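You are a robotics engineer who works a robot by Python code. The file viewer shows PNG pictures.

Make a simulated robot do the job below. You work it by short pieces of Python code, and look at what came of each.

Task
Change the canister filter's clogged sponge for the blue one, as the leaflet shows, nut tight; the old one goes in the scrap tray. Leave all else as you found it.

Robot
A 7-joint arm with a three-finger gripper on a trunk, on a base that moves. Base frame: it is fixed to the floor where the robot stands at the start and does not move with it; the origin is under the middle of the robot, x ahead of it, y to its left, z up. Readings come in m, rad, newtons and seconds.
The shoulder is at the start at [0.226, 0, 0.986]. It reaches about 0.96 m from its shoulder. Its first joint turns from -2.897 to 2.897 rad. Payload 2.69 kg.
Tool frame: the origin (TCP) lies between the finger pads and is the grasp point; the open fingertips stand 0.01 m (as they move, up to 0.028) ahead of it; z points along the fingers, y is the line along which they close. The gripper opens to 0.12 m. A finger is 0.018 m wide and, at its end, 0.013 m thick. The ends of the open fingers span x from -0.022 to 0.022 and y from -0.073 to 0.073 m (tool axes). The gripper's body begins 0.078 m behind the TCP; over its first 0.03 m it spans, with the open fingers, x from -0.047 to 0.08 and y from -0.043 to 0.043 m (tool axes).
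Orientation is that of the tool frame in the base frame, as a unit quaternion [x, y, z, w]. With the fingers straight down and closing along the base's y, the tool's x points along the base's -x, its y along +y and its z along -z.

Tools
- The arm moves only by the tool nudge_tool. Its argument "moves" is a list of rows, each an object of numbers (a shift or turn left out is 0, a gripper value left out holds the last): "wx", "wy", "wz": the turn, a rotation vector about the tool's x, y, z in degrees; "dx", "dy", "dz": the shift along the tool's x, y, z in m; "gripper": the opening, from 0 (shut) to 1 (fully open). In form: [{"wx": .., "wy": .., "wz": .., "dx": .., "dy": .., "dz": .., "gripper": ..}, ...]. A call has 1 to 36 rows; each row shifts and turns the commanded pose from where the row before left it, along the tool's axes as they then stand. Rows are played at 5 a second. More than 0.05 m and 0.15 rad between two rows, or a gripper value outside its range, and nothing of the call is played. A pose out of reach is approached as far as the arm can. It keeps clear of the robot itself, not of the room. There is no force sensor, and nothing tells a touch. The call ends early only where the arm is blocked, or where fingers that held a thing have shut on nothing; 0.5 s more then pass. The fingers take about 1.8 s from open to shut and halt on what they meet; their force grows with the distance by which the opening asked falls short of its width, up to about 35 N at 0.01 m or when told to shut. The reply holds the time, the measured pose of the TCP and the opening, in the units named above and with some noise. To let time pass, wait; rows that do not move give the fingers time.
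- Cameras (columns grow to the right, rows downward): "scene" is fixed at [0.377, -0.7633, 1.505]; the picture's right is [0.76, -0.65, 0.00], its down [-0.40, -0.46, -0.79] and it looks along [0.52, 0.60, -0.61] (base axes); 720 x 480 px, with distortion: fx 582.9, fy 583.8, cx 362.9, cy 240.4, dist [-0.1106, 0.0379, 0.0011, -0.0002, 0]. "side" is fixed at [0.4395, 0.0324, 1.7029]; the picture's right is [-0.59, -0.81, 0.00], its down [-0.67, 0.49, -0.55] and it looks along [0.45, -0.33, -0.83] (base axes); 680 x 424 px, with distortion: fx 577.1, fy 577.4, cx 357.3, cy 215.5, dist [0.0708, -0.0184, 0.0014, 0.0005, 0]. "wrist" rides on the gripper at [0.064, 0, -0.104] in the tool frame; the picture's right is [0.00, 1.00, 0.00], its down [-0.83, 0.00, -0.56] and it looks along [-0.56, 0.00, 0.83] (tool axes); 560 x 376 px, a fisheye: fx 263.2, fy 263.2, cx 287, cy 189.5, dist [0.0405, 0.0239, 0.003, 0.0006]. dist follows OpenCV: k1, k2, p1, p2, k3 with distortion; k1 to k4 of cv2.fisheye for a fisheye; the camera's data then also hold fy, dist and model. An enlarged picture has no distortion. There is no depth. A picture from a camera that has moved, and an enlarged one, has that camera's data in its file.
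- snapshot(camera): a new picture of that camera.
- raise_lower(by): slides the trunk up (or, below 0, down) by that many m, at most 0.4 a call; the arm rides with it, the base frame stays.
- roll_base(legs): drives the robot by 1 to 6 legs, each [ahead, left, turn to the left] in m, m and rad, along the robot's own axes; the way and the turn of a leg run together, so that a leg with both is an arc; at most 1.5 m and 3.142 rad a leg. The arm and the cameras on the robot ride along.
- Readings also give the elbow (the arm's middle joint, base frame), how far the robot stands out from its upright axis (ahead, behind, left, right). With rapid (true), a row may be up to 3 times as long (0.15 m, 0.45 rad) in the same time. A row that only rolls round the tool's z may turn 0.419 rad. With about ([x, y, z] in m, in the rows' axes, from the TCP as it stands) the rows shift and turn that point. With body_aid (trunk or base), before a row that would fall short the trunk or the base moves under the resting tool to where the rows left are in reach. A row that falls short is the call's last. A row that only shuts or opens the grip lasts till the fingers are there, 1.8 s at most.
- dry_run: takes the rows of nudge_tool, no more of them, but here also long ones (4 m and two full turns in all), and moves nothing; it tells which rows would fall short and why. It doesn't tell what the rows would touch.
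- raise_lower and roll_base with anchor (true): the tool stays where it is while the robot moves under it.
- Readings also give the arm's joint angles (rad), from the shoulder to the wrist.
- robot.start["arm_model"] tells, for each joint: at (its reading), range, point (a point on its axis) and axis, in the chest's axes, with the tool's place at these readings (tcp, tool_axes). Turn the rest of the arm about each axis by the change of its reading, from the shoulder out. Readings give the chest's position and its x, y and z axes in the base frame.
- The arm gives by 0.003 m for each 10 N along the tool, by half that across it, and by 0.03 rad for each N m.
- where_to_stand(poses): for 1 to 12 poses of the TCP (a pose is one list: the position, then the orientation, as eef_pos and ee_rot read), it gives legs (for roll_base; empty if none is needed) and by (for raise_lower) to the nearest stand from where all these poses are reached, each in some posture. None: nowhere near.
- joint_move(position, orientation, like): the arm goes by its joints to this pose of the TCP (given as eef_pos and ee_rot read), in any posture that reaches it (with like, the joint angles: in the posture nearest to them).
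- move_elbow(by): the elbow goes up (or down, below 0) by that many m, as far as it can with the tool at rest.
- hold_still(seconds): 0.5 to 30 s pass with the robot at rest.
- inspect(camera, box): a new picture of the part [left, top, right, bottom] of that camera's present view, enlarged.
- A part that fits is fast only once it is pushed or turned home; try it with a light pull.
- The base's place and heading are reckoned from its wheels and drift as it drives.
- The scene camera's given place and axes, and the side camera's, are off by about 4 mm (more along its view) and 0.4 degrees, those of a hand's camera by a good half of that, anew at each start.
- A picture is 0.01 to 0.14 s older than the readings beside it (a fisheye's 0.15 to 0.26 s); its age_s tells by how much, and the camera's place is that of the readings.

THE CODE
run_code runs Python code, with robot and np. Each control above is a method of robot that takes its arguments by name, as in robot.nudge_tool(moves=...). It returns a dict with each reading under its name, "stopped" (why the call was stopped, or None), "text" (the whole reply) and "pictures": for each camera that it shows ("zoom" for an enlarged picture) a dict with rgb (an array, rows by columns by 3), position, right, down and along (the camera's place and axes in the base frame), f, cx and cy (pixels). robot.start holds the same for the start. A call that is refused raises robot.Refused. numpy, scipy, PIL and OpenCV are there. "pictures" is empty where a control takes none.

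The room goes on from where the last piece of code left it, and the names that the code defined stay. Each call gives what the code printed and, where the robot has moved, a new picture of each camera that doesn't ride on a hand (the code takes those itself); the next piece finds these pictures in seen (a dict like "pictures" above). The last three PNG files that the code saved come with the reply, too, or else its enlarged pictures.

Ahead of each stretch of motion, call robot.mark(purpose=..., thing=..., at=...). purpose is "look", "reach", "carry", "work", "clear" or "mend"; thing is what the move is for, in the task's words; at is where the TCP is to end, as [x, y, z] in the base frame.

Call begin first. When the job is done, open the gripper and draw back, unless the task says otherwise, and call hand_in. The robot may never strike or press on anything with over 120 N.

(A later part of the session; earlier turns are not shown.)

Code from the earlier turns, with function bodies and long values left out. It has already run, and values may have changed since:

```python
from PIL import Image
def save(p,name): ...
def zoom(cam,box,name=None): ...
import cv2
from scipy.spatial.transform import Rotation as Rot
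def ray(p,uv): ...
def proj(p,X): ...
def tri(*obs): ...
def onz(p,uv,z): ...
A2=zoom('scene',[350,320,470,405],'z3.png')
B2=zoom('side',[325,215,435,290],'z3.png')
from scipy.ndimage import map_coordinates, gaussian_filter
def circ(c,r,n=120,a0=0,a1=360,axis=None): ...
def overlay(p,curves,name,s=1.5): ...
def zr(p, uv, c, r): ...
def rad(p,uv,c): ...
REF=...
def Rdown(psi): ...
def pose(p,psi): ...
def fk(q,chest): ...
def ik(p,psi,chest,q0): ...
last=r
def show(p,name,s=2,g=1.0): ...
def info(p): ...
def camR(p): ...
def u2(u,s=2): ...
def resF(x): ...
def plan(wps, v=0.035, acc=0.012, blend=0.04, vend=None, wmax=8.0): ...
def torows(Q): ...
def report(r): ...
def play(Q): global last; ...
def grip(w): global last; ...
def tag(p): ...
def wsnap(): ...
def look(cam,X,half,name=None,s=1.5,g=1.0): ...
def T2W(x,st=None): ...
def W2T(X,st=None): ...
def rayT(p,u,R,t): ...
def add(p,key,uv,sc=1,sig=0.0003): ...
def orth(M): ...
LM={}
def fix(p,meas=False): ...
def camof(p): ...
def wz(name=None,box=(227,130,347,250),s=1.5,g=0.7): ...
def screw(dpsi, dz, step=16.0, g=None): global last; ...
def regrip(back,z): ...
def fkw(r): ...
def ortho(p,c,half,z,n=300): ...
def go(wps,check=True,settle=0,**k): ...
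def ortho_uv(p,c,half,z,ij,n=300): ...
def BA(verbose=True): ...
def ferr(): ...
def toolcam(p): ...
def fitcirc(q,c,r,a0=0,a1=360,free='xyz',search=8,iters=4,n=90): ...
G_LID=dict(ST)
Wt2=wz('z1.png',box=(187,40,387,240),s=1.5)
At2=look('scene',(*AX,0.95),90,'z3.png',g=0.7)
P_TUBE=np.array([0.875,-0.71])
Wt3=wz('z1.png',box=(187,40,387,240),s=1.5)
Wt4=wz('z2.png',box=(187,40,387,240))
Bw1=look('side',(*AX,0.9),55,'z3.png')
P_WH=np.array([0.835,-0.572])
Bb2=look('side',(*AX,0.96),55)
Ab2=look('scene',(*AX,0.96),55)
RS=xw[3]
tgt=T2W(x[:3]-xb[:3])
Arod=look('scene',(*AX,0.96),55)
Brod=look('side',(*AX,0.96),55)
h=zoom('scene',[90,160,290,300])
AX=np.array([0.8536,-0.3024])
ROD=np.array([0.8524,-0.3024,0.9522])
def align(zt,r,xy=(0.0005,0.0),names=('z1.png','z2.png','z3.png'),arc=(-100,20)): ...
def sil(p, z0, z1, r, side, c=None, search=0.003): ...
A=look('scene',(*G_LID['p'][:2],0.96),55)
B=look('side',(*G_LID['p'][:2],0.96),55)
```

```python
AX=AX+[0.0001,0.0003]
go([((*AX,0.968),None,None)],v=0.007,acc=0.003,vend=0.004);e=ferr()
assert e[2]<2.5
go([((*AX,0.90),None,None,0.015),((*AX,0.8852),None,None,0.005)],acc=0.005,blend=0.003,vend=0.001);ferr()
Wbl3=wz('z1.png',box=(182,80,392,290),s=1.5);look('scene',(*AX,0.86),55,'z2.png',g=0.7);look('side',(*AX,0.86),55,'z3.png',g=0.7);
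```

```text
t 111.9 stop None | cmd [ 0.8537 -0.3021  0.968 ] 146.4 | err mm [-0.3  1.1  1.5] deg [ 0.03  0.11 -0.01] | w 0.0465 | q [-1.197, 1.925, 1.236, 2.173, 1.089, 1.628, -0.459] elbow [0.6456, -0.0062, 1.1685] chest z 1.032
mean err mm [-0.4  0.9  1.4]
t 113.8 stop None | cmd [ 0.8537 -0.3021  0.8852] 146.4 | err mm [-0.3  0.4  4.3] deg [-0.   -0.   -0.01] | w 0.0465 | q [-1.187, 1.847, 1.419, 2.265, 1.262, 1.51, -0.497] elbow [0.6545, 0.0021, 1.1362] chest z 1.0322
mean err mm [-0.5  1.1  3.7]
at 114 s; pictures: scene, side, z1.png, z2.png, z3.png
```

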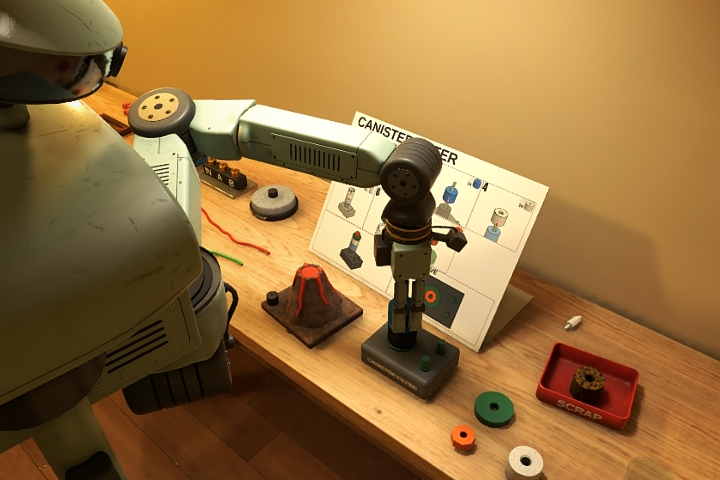

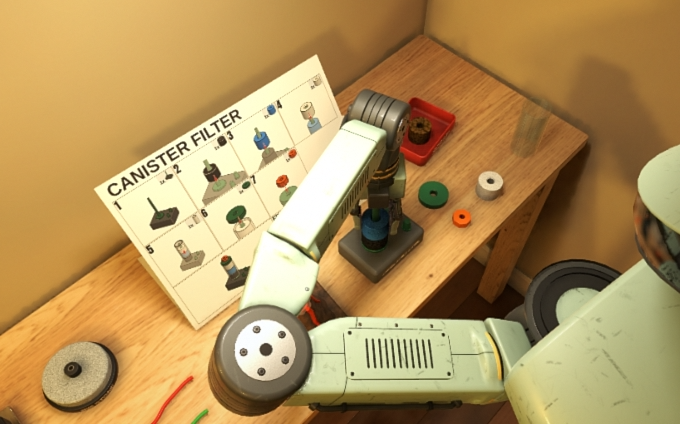

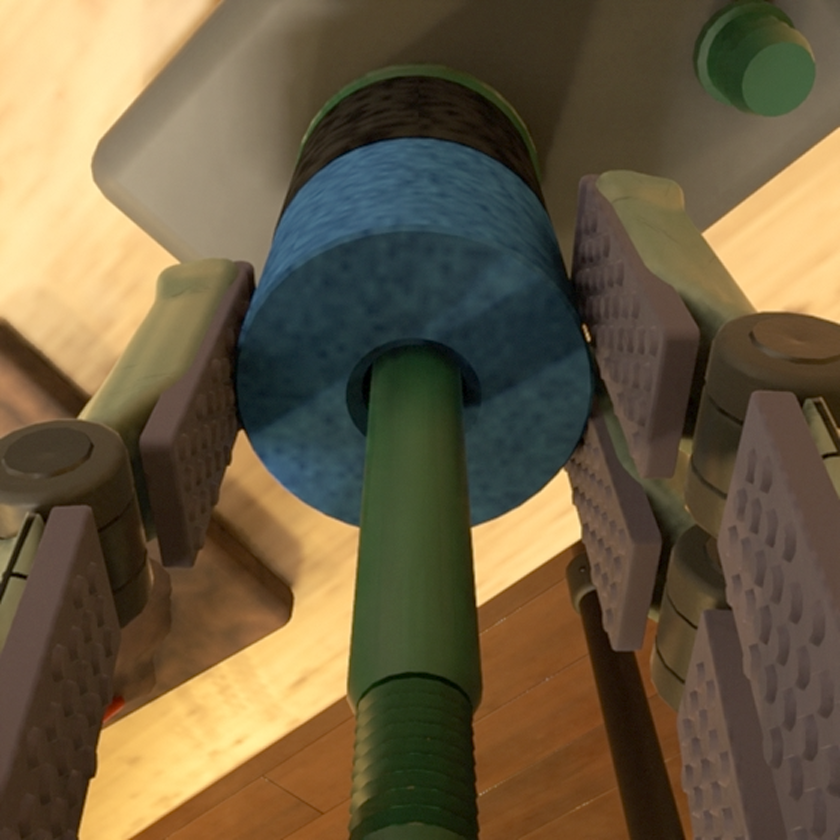

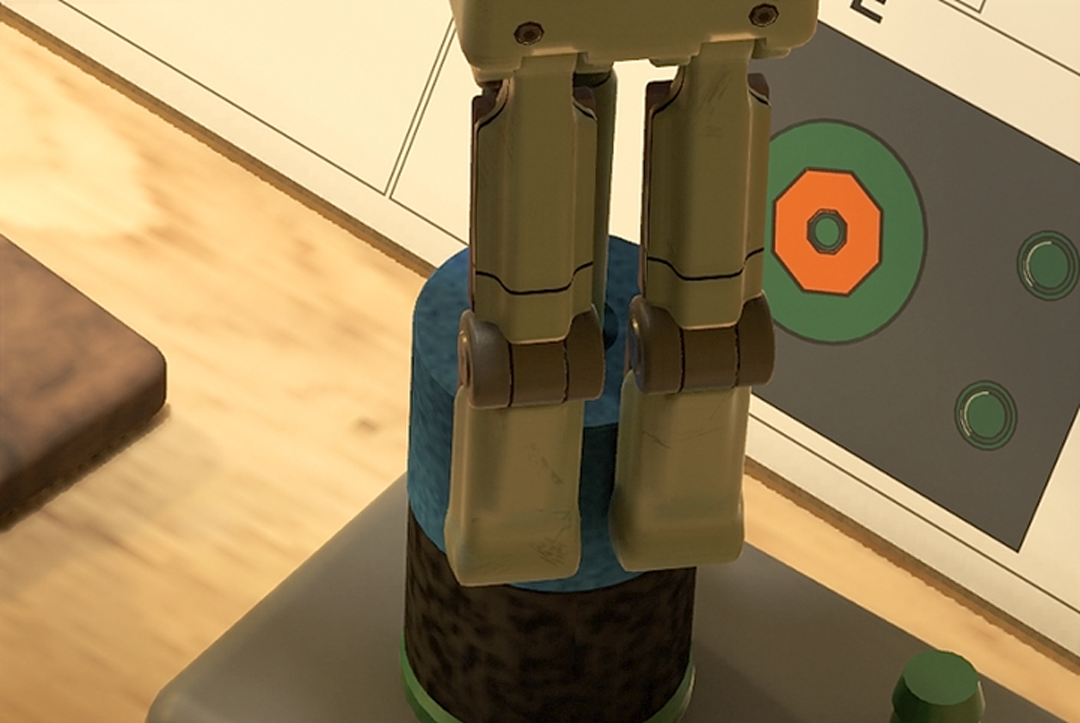

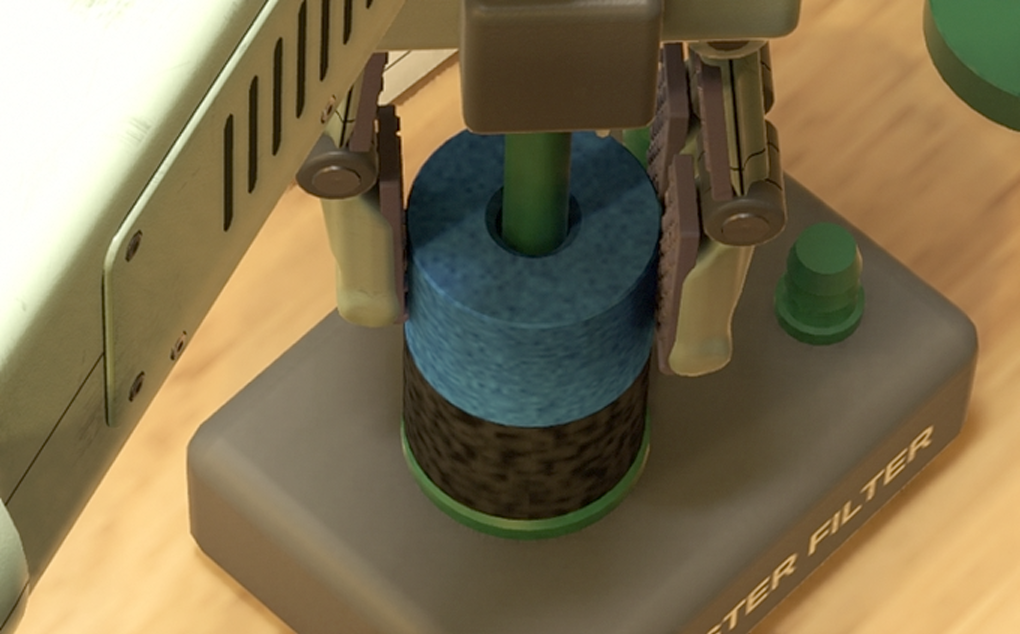

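```python
A=look('scene',(*AX,0.86),55);B=look('side',(*AX,0.86),55)
def ringz(p,z,r=0.0239,c=None,span=25,search=0.004,mid=0):
    # height of a ring edge on the side of the cylinder facing the camera
    q=fix(p);c=ROD[:2] if c is None else np.array(c);v=q['position'][:2]-c;a=np.degrees(np.arctan2(v[1],v[0]))+mid
    zs=z+np.arange(-search,search,0.0001);im=gaussian_filter(np.asarray(p['rgb'],float)**0.7,(0.7,0.7,0))
    U=np.array([proj(q,circ((*c,zz),r,40,a-span,a+span)) for zz in zs])
    V=np.stack([map_coordinates(im[...,k],[U[...,1],U[...,0]],order=3,mode='nearest') for k in range(3)],-1).mean(1)
    return round(float(zs[np.linalg.norm(np.gradient(V,axis=0),axis=1).argmax()]),4)
print('blue bottom',ringz(A,0.847,span=6,mid=20),ringz(B,0.847),'top',ringz(A,0.882,span=4,mid=15),ringz(B,0.882),'black bottom',ringz(A,0.81),ringz(B,0.81))
print('brown bottom',ringz(A2,0.847),ringz(Bw1,0.847),'top',ringz(At2,0.882),ringz(Bw1,0.882),'black bottom',ringz(A2,0.81),ringz(B2,0.81))
look('scene',(AX[0]-0.018,AX[1]-0.012,0.846),25,'z1.png',g=0.6);look('side',(AX[0]-0.018,AX[1]+0.012,0.846),25,'z2.png',g=0.6);
```

```text
blue bottom 0.847 0.8462 top 0.8832 0.8828 black bottom 0.8139 0.8108
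brown bottom 0.8466 0.8467 top 0.8825 0.8827 black bottom 0.8106 0.8108
at 114 s; pictures: z1.png, z2.png
```

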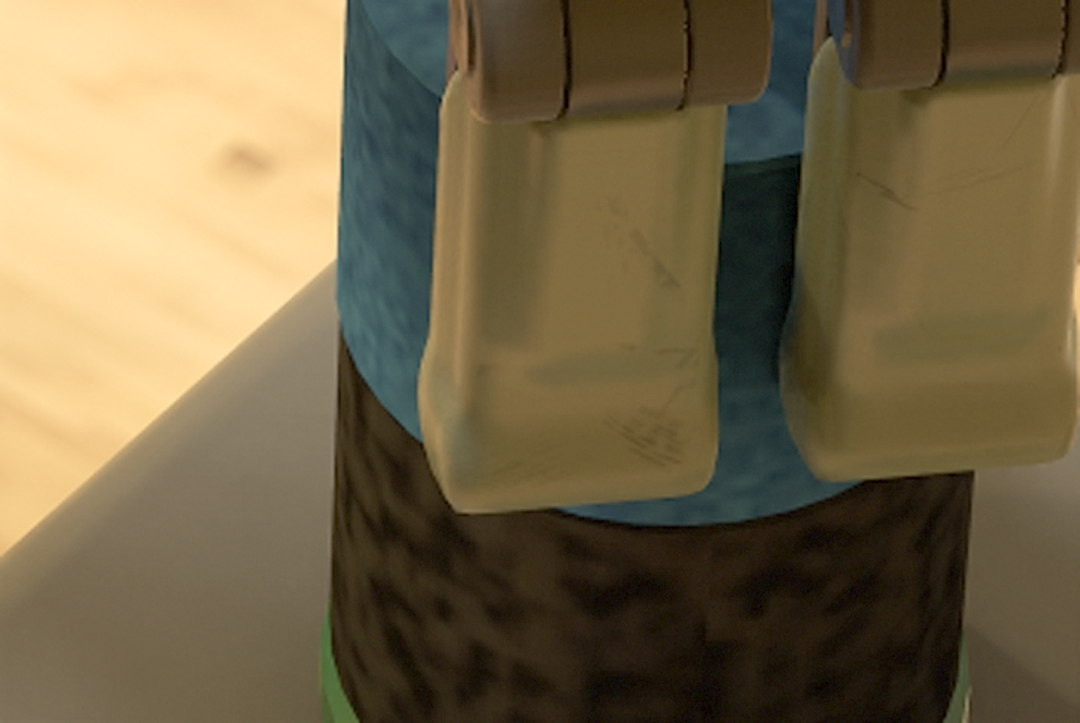

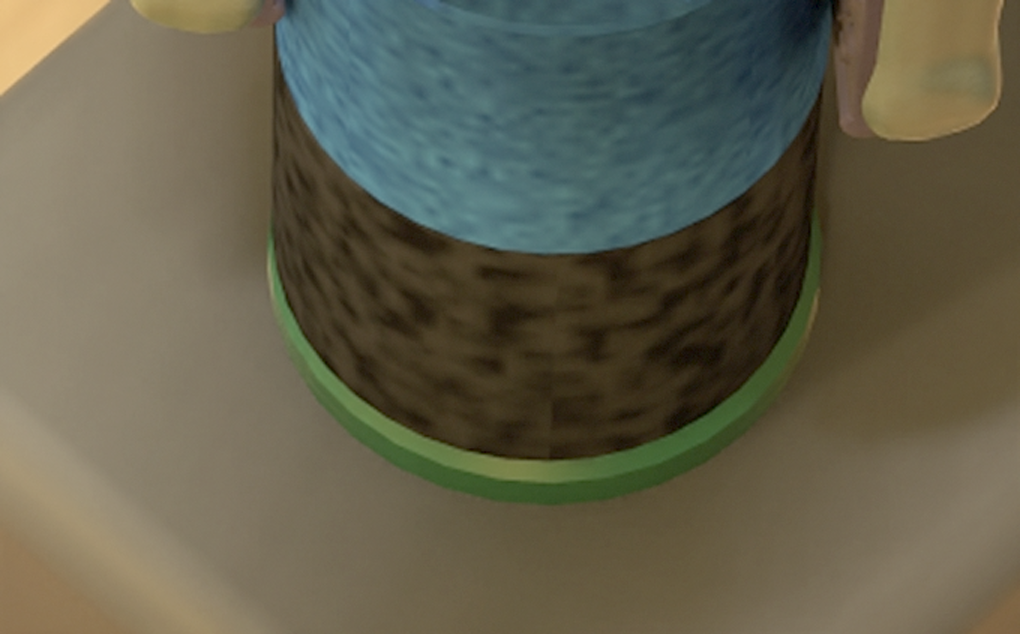

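```python
robot.mark(purpose='clear',thing='blue sponge',at=[*AX,1.0])
grip(0.066);ferr()
robot.mark(purpose='reach',thing='white filter ring',at=[*P_WH,0.793])
PW=P_WH+[0.0004,0]
go([((*AX,1.018),None,None,0.028),((0.843,-0.47,1.01),None,None),((*PW,0.92),None,None),((*PW,0.793),None,None,0.028)],blend=[0.04,0.07,0.05],settle=1);ferr()
Ww5=wz('z2.png',box=(182,80,392,290),s=1.5);x,e=fitcirc(toolcam(Ww5),(0,0,-0.002),RS,100,260,free='xyz');print(x,e)
assert np.abs(x[:2]).max()<0.0015
grip(0.040);ferr()
Ww6=wz('z1.png',box=(182,80,392,290),s=1.5);xw,e=fitcirc(toolcam(Ww6),x[:3],RS,125,235,free='xy');print(xw,e)
look('scene',(*AX,0.87),60,'z3.png',g=0.7);
```

```text
t 114.6 stop None | cmd [ 0.8537 -0.3021  0.8852] 146.4 | err mm [-1.2 -0.7  0.5] deg [ 0.11 -0.03 -0.01] | w 0.0662 | q [-1.185, 1.845, 1.422, 2.269, 1.269, 1.506, -0.501] elbow [0.6563, 0.0014, 1.1343] chest z 1.032
mean err mm [-0.9 -0.   0.8]
t 119.1 stop None | cmd [ 0.8354 -0.572   0.793 ] 146.4 | err mm [-1.2  0.2  1.4] deg [ 0.11 -0.03 -0.01] | w 0.0662 | q [-0.349, 1.784, 1.702, 2.063, 1.442, 1.358, -1.094] elbow [0.8376, -0.2173, 1.1048] chest z 1.0292
mean err mm [-0.8  0.9  0.9]
[ 0.0001  0.0002 -0.0017  0.0234] 0.051359492673439325
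t 120.1 stop None | cmd [ 0.8354 -0.572   0.793 ] 146.4 | err mm [-1.2  0.2  1.2] deg [ 0.11 -0.03 -0.01] | w 0.0459 | q [-0.349, 1.784, 1.702, 2.065, 1.443, 1.358, -1.094] elbow [0.8376, -0.2173, 1.1048] chest z 1.0292
mean err mm [-1.1  0.9  0.7]
[-0.0001 -0.0001 -0.0017  0.0234] 0.058902418720099825
at 120 s; pictures: scene, side, z2.png, z1.png, z3.png
```

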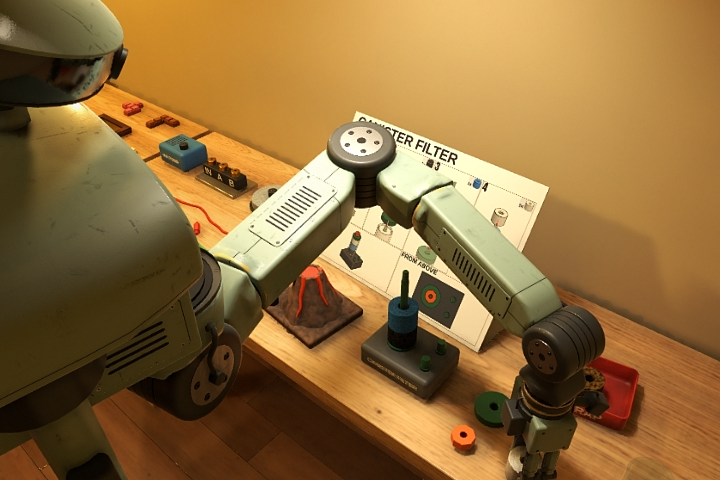

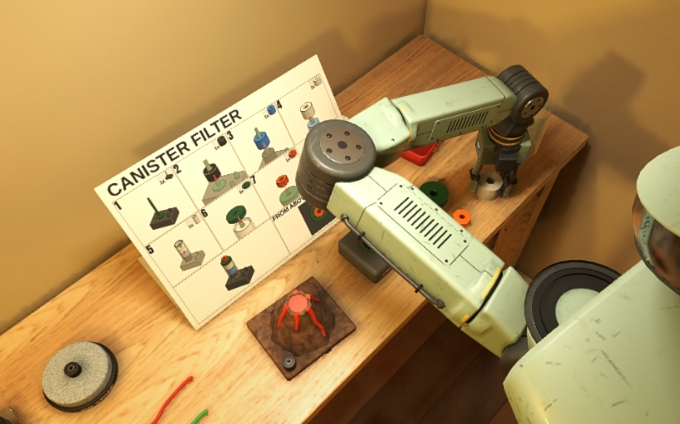

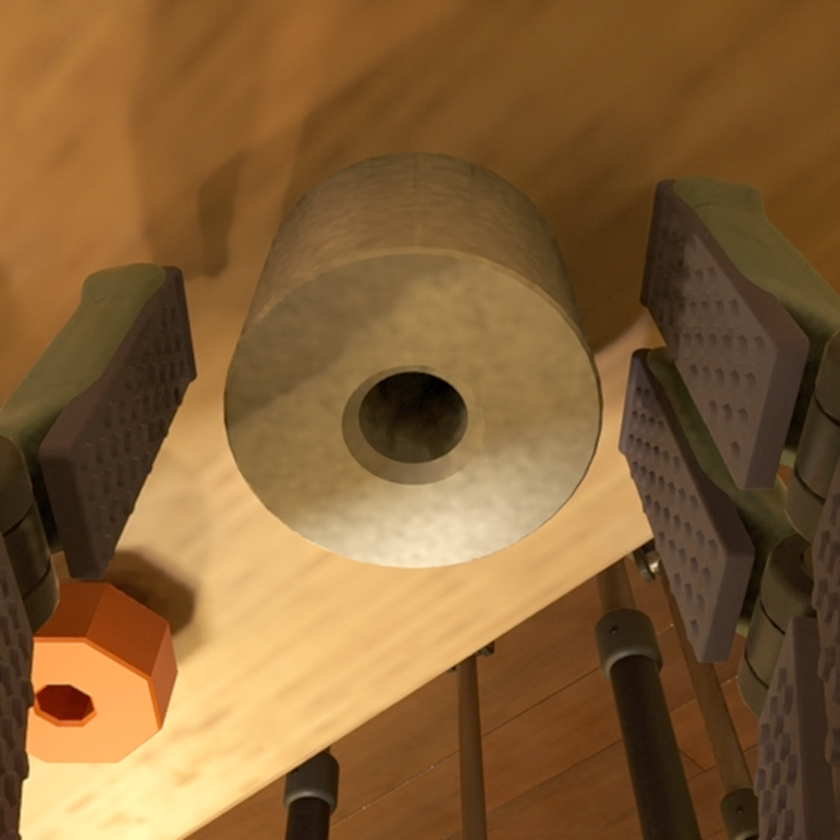

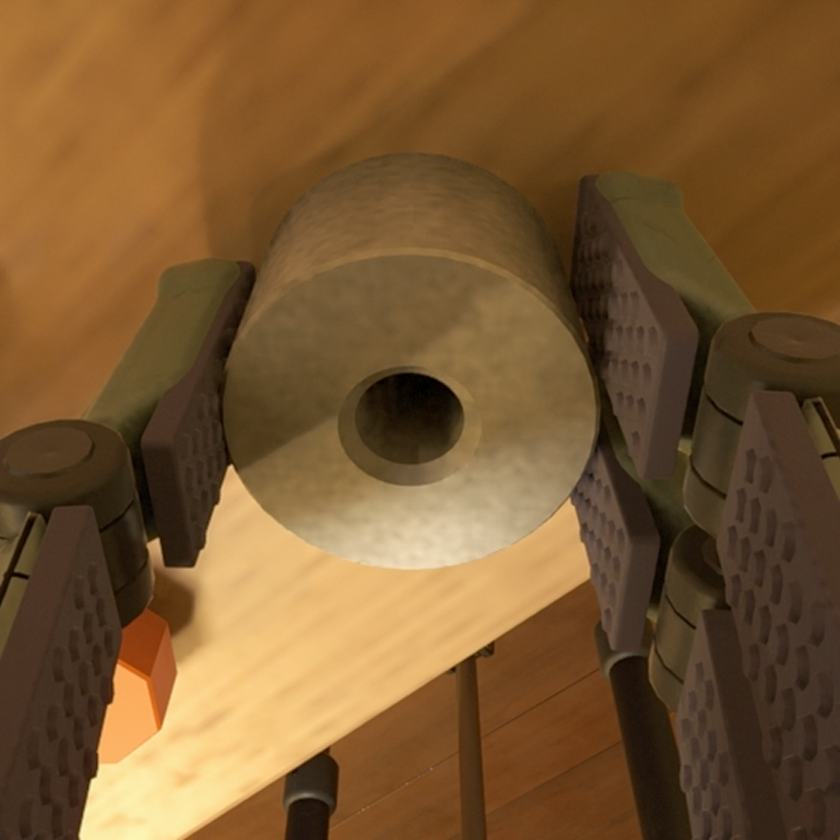

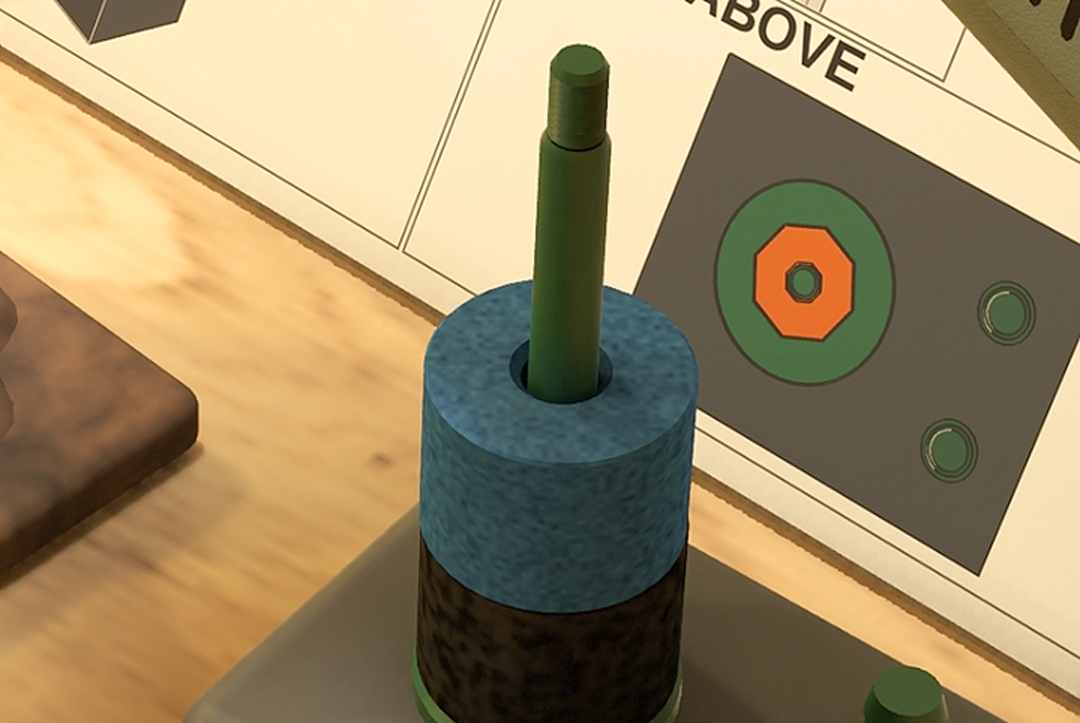

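```python
def align2(z0,z1,R,zs=None,sidesB=(-1,),ctr=0.96):
    A=look('scene',(*G_LID['p'][:2],ctr),55,'z3.png');B=look('side',(*G_LID['p'][:2],ctr),55,'z2.png')
    a,na=sil(A,z0,z1,R,-1);zs=zs or (z0,z1)
    bs=[sil(B,zs[0],zs[1],R,s_) for s_ in(-1,1)];nb=bs[0][1]
    oa=a+R-0.0001;ob=(bs[0][0]+bs[1][0])/2+0.00015
    d=np.linalg.solve(np.array([na,nb]),[oa,ob]);print('edges',round(a*1e3,2),[round(b[0]*1e3,2) for b in bs],'part minus rod mm',(d*1e3).round(2));return d
robot.mark(purpose='carry',thing='white filter ring onto the rod',at=[*AX,0.916])
AX=np.array([0.8535,-0.3024])
go([((*PW,0.92),None,None),((0.843,-0.46,1.025),None,None),((*AX,1.025),None,None),((*AX,0.995),None,None,0.015)],blend=[0.05,0.07,0.028],settle=1);ferr()
d=align2(0.964,0.975,0.0239,(0.9625,0.966))
wz('z1.png',box=(182,60,392,270));
```

```text
t 123.7 stop None | cmd [ 0.8535 -0.3024  0.995 ] 146.4 | err mm [-0.3  1.3  0.6] deg [-0.   -0.   -0.01] | w 0.0459 | q [-1.145, 1.838, 1.126, 2.133, 1.1, 1.784, -0.508] elbow [0.6641, -0.0044, 1.1387] chest z 1.0291
mean err mm [-0.7  1.6  0.2]
edges -24.25 [np.float64(-21.75), np.float64(24.9)] part minus rod mm [-1.59 -0.93]
at 124 s; pictures: scene, side, z3.png, z2.png, z1.png
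```

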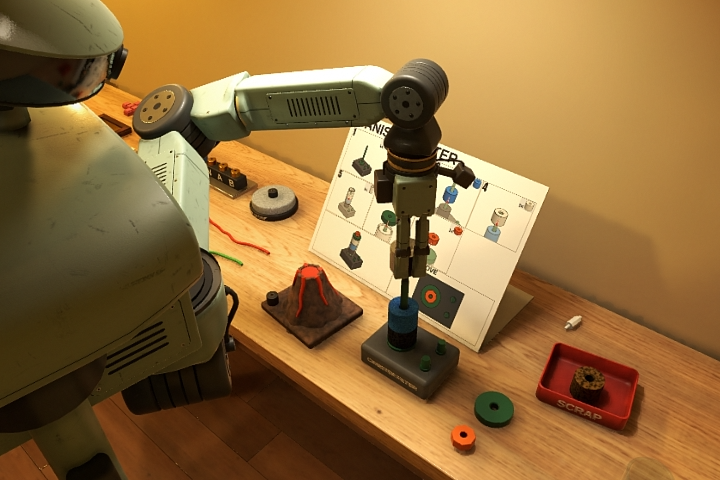

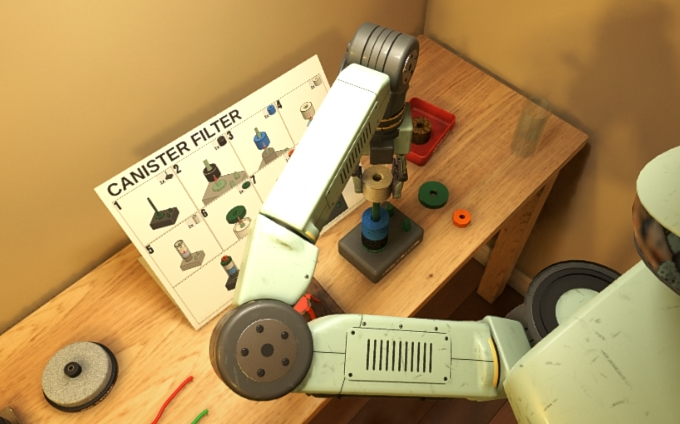

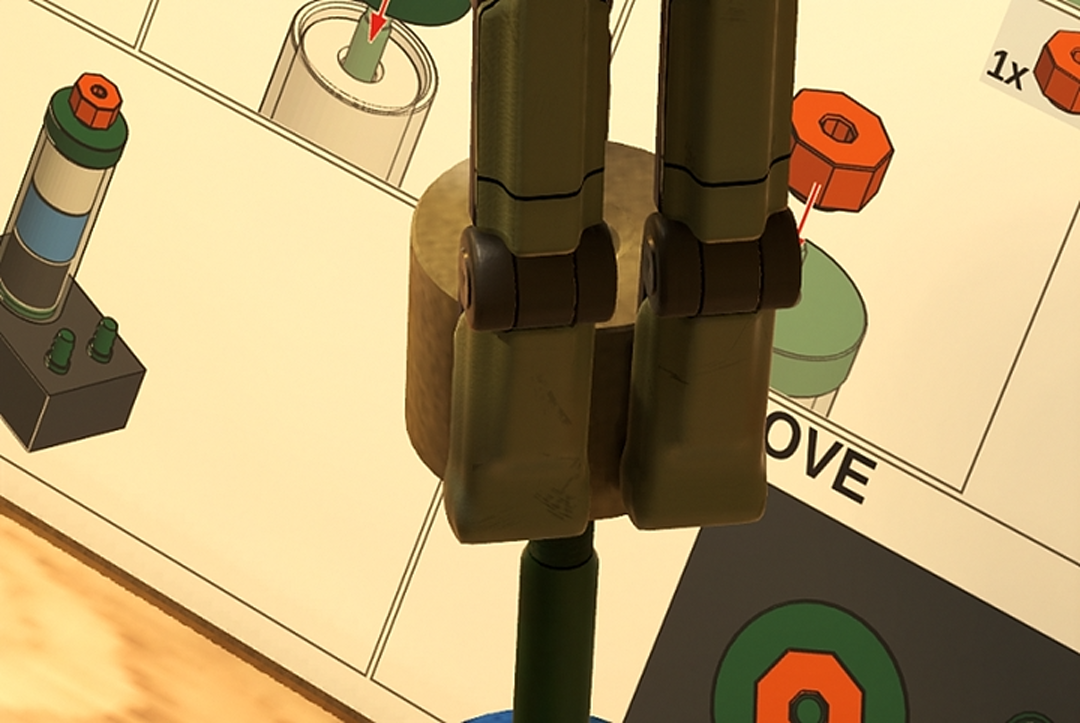

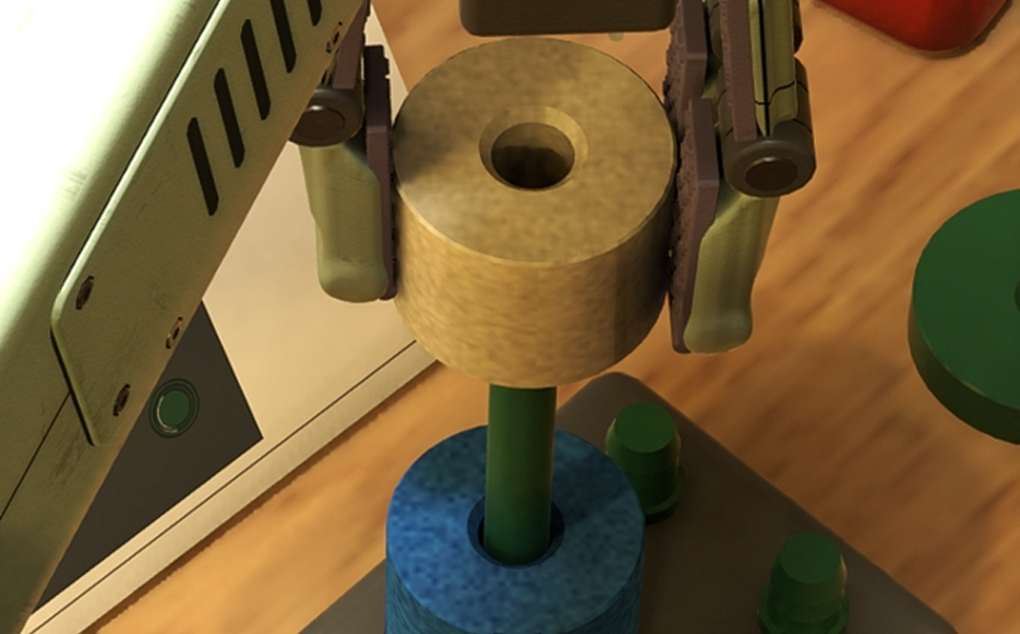

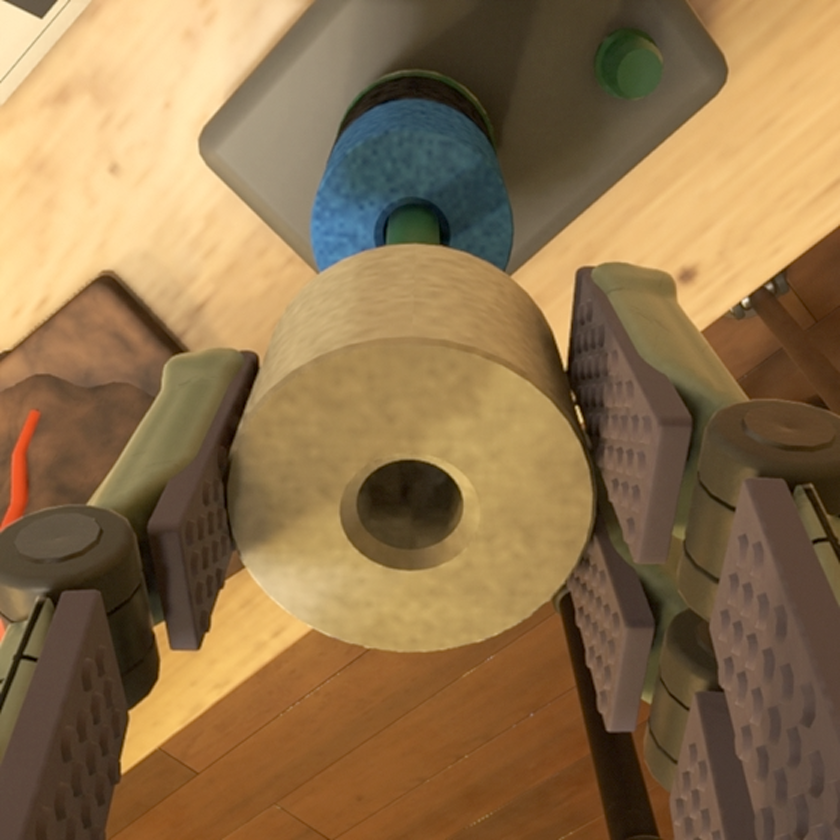

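```python
AX=AX+[0.0005,0.0]
go([((*AX,0.988),None,None),((*AX,0.962),None,None)],v=0.007,acc=0.003,vend=0.004,blend=0.003);e=ferr()
assert e[2]<2.5
go([((*AX,0.928),None,None,0.012),((*AX,0.9145),None,None,0.005)],acc=0.005,blend=0.003,vend=0.001);ferr()
Ww7=wz('z1.png',box=(182,80,392,290),s=1.5);A=look('scene',(*AX,0.89),55,'z2.png',g=0.7);B=look('side',(*AX,0.9),55,'z3.png',g=0.7)
print('white bottom',ringz(B,0.882),'was',ringz(Bw1,0.882),'top',ringz(B,0.918),'was',ringz(Bw1,0.918))
```

```text
t 125.1 stop None | cmd [ 0.854  -0.3024  0.962 ] 146.4 | err mm [-1.8  1.1  0.4] deg [ 0.11 -0.03 -0.01] | w 0.0459 | q [-1.15, 1.799, 1.19, 2.182, 1.161, 1.738, -0.517] elbow [0.6637, -0.0013, 1.1232] chest z 1.0291
mean err mm [-1.4  0.9  0.1]
t 126.7 stop None | cmd [ 0.854  -0.3024  0.9145] 146.4 | err mm [-1.   1.9  2.6] deg [ 0.11 -0.03 -0.01] | w 0.0459 | q [-1.159, 1.747, 1.29, 2.239, 1.258, 1.677, -0.531] elbow [0.6688, 0.0038, 1.1057] chest z 1.0292
mean err mm [-1.   1.6  1.7]
white bottom 0.8832 was 0.8827 top 0.9182 was 0.9193
at 127 s; pictures: scene, side, z1.png, z2.png, z3.png
```

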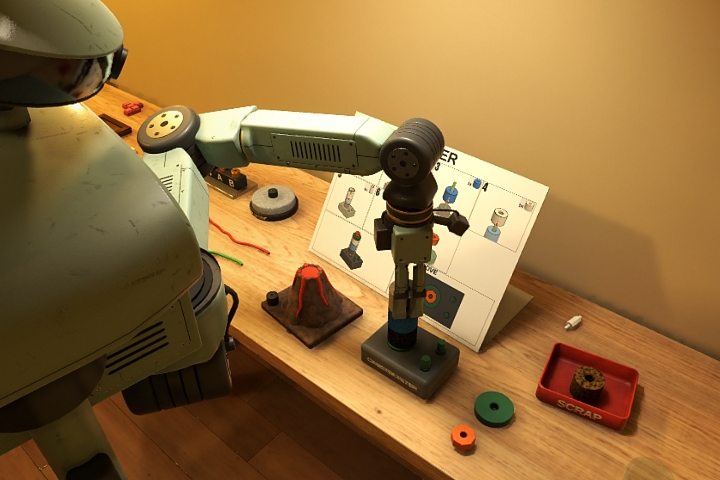

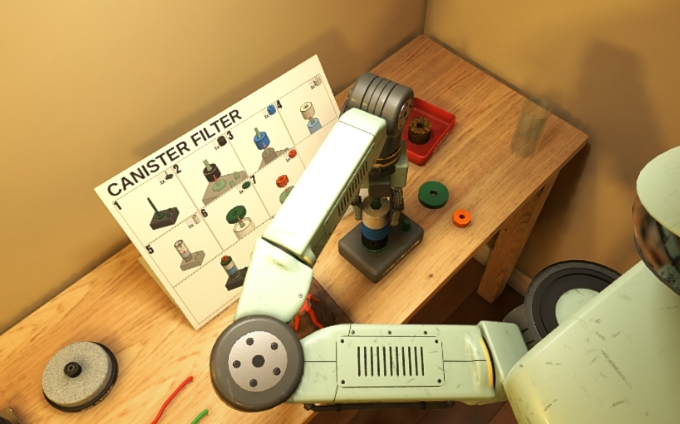

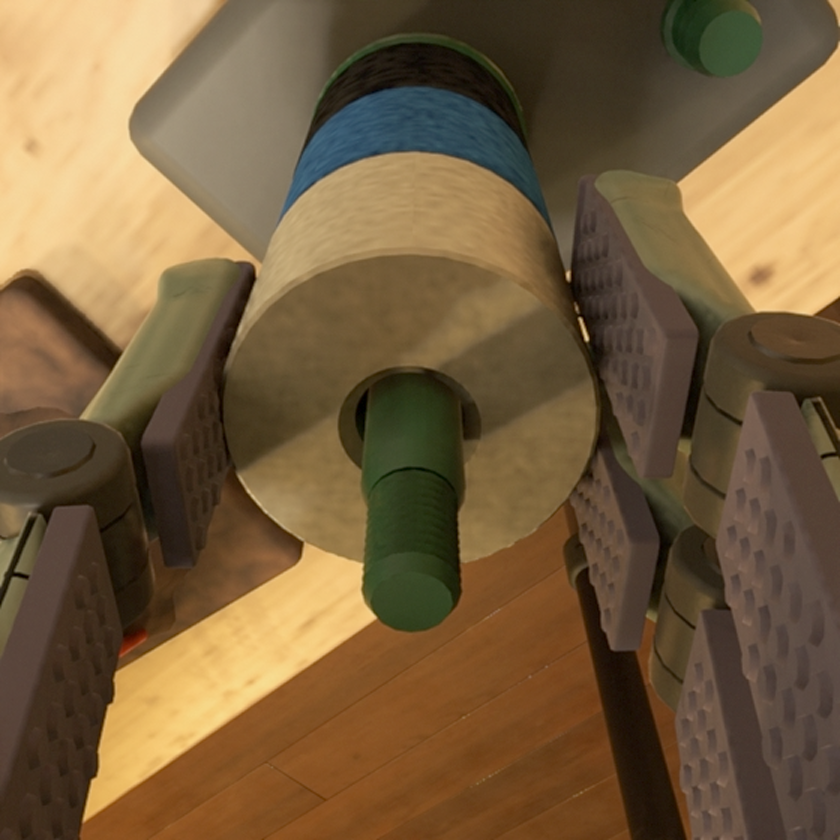

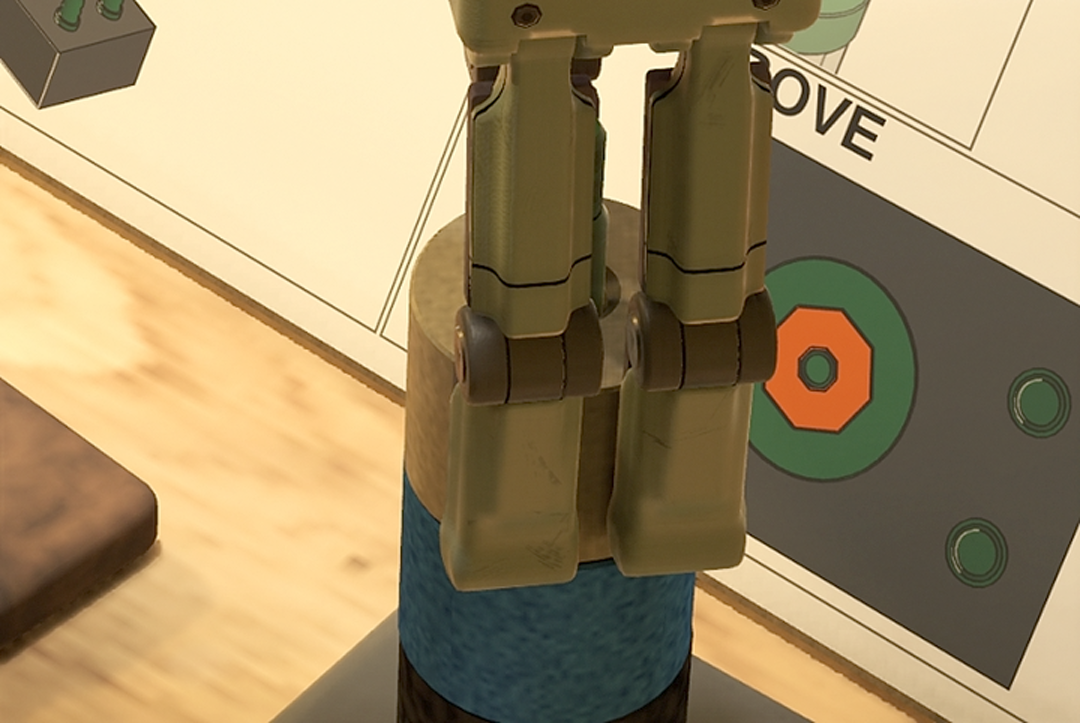

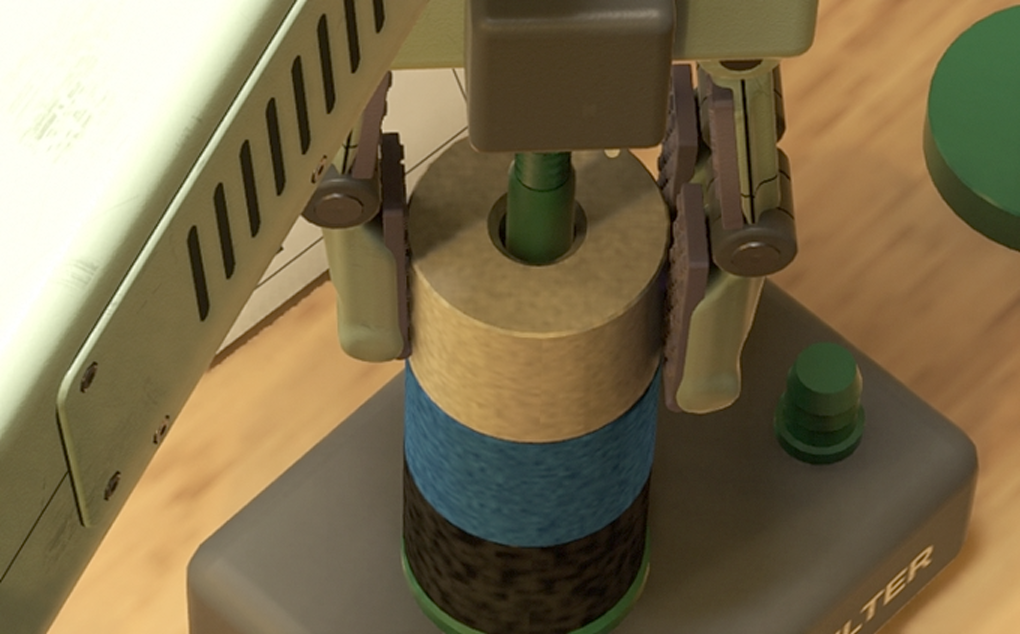

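```python
robot.mark(purpose='clear',thing='white filter ring',at=[*AX,1.0])
grip(0.066);ferr()
PT=P_TUBE+[0.0004,0]
robot.mark(purpose='reach',thing='clear tube',at=[*PT,0.8675])
go([((*AX,1.022),None,0.068,0.028),((*PT,0.98),None,0.082),((*PT,0.8675),None,0.08,0.025)],blend=[0.045,0.06],settle=1);ferr()
Wt5=wz('z2.png',box=(187,40,387,240));
Image.fromarray(cv2.resize(Wt5['rgb']//2+Wt4['rgb']//2,None,fx=1.5,fy=1.5)).save('z3.png')
for W in (Wt2,Wt3,Wt4,Wt5):print(fitcirc(toolcam(W),(0,0,0.1075),0.0288,-65,65,free='xy',search=5))
```

```text
t 127.5 stop None | cmd [ 0.854  -0.3024  0.9145] 146.4 | err mm [-1.5  0.   1.1] deg [ 0.08 -0.14 -0.01] | w 0.0667 | q [-1.159, 1.747, 1.292, 2.243, 1.262, 1.676, -0.531] elbow [0.6682, 0.0038, 1.1023] chest z 1.0291
mean err mm [-1.5  0.7  0.4]
t 132.2 stop None | cmd [ 0.8754 -0.71    0.8675] 146.4 | err mm [-0.8  0.2  0.8] deg [ 0.08 -0.14 -0.01] | w 0.0808 | q [0.028, 1.84, 1.655, 1.576, 1.306, 1.491, -0.991] elbow [0.8393, -0.3518, 1.1241] chest z 1.0321
mean err mm [-0.2  1.1  1.3]
(array([0.0002, 0.0004, 0.1075, 0.0288]), 0.07192589603397317)
(array([0.0002, 0.0003, 0.1075, 0.0288]), 0.0035121500996642546)
(array([0.0001, 0.0003, 0.1075, 0.0288]), 0.06862003081494275)
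(array([0.0011, 0.0009, 0.1075, 0.0288]), 0.0028438899123805345)
at 132 s; pictures: scene, side, z2.png, z3.png
```

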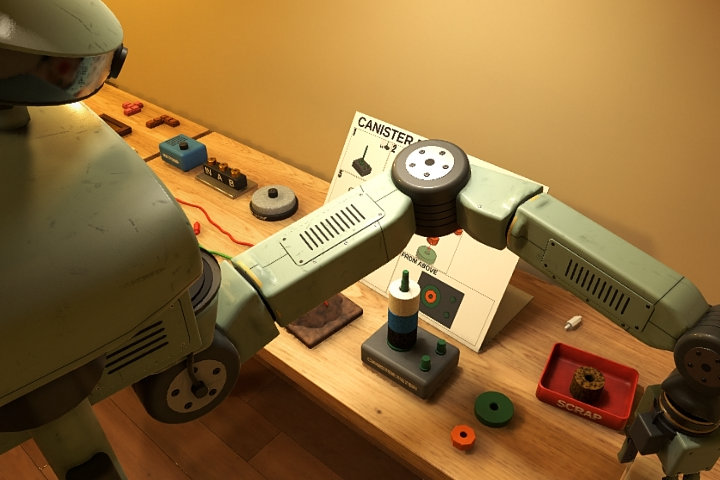

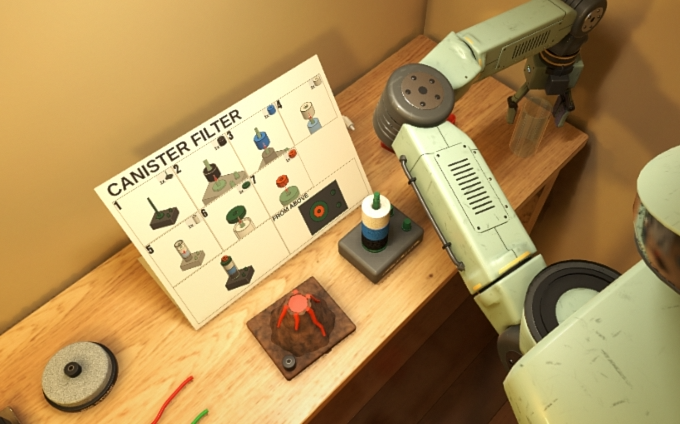

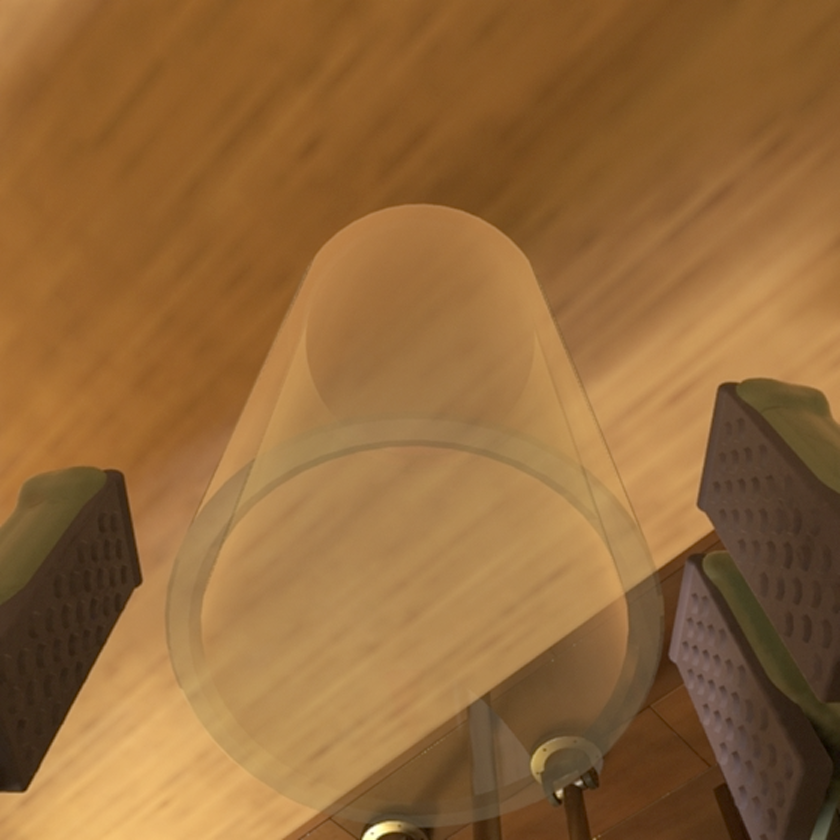

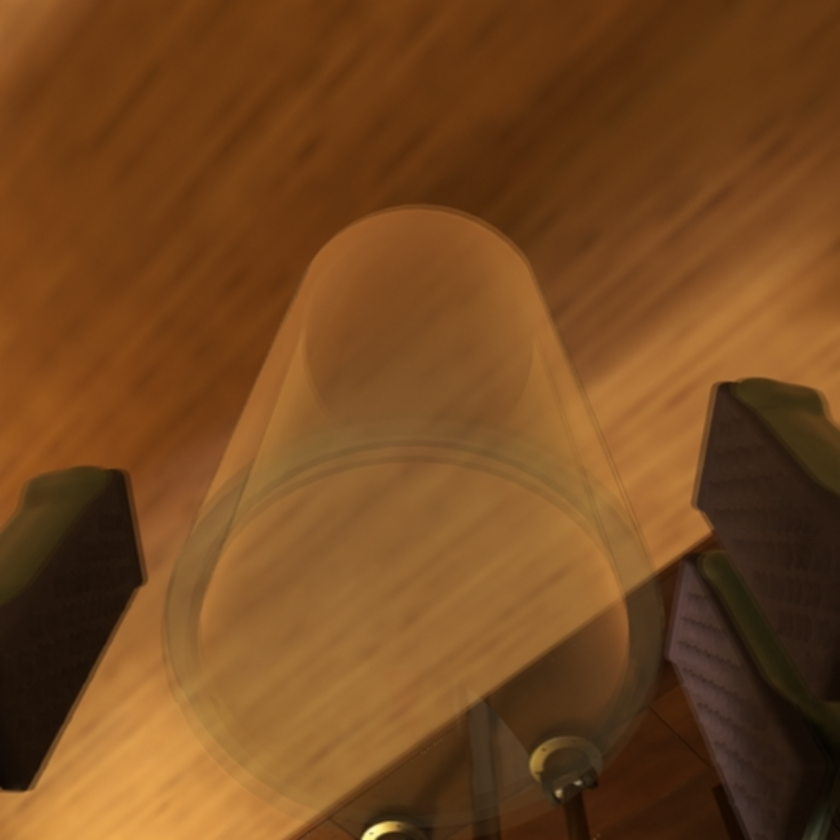

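```python
grip(0.05);ferr()
Wt6=wz(box=(187,40,387,240));xt,e=fitcirc(toolcam(Wt6),(0,0,0.1085),0.0288,-65,65,free='xy',search=5);print(xt,e)
assert np.abs(xt[:2]).max()<0.002 and 0.055<last['gripper_width']<0.06
AX=np.array([0.8536,-0.3024])
robot.mark(purpose='carry',thing='clear tube over the rings',at=[*AX,0.913])
go([((*PT,0.98),None,None),((0.861,-0.46,1.09),None,None),((*AX,1.095),None,None),((*AX,1.037),None,None,0.018)],blend=[0.06,0.08,0.032],settle=2);ferr()
Wt7=wz('z1.png',box=(227,40,347,160),s=1.5);xt,e=fitcirc(toolcam(Wt7),xt[:3],0.0288,-65,65,free='xy',search=3);print(xt,e)
d=align2(0.935,0.99,0.029,ctr=0.935)
A=look('scene',(*AX,0.95),55);print([sil(A,0.935,0.98,0.029,s_)[0]*1e3 for s_ in(-1,1)])
```

```text
t 133.5 stop None | cmd [ 0.8754 -0.71    0.8675] 146.4 | err mm [-0.8  0.2  1.3] deg [-0.03 -0.11 -0.01] | w 0.0571 | q [0.028, 1.84, 1.653, 1.578, 1.304, 1.491, -0.991] elbow [0.8393, -0.3518, 1.1241] chest z 1.0321
mean err mm [-0.9  0.9  1.8]
[0.0003 0.0005 0.1085 0.0288] 0.001976800930331493
t 138.0 stop None | cmd [ 0.8536 -0.3024  1.037 ] 146.4 | err mm [-3.1  1.2  0.1] deg [ 0.14  0.08 -0.01] | w 0.0571 | q [-1.136, 1.899, 1.061, 2.059, 1.026, 1.833, -0.49] elbow [0.6617, -0.0143, 1.1637] chest z 1.0319
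mean err mm [-2.3  1.2  1.1]
[0.0002 0.0005 0.1085 0.0288] 0.042881882998370424
edges -28.8 [np.float64(-28.8), np.float64(29.05)] part minus rod mm [-0.12 -0.26]
[np.float64(-28.849999999999994), np.float64(29.05000000000001)]
at 138 s; pictures: scene, side, z1.png, z3.png, z2.png
```

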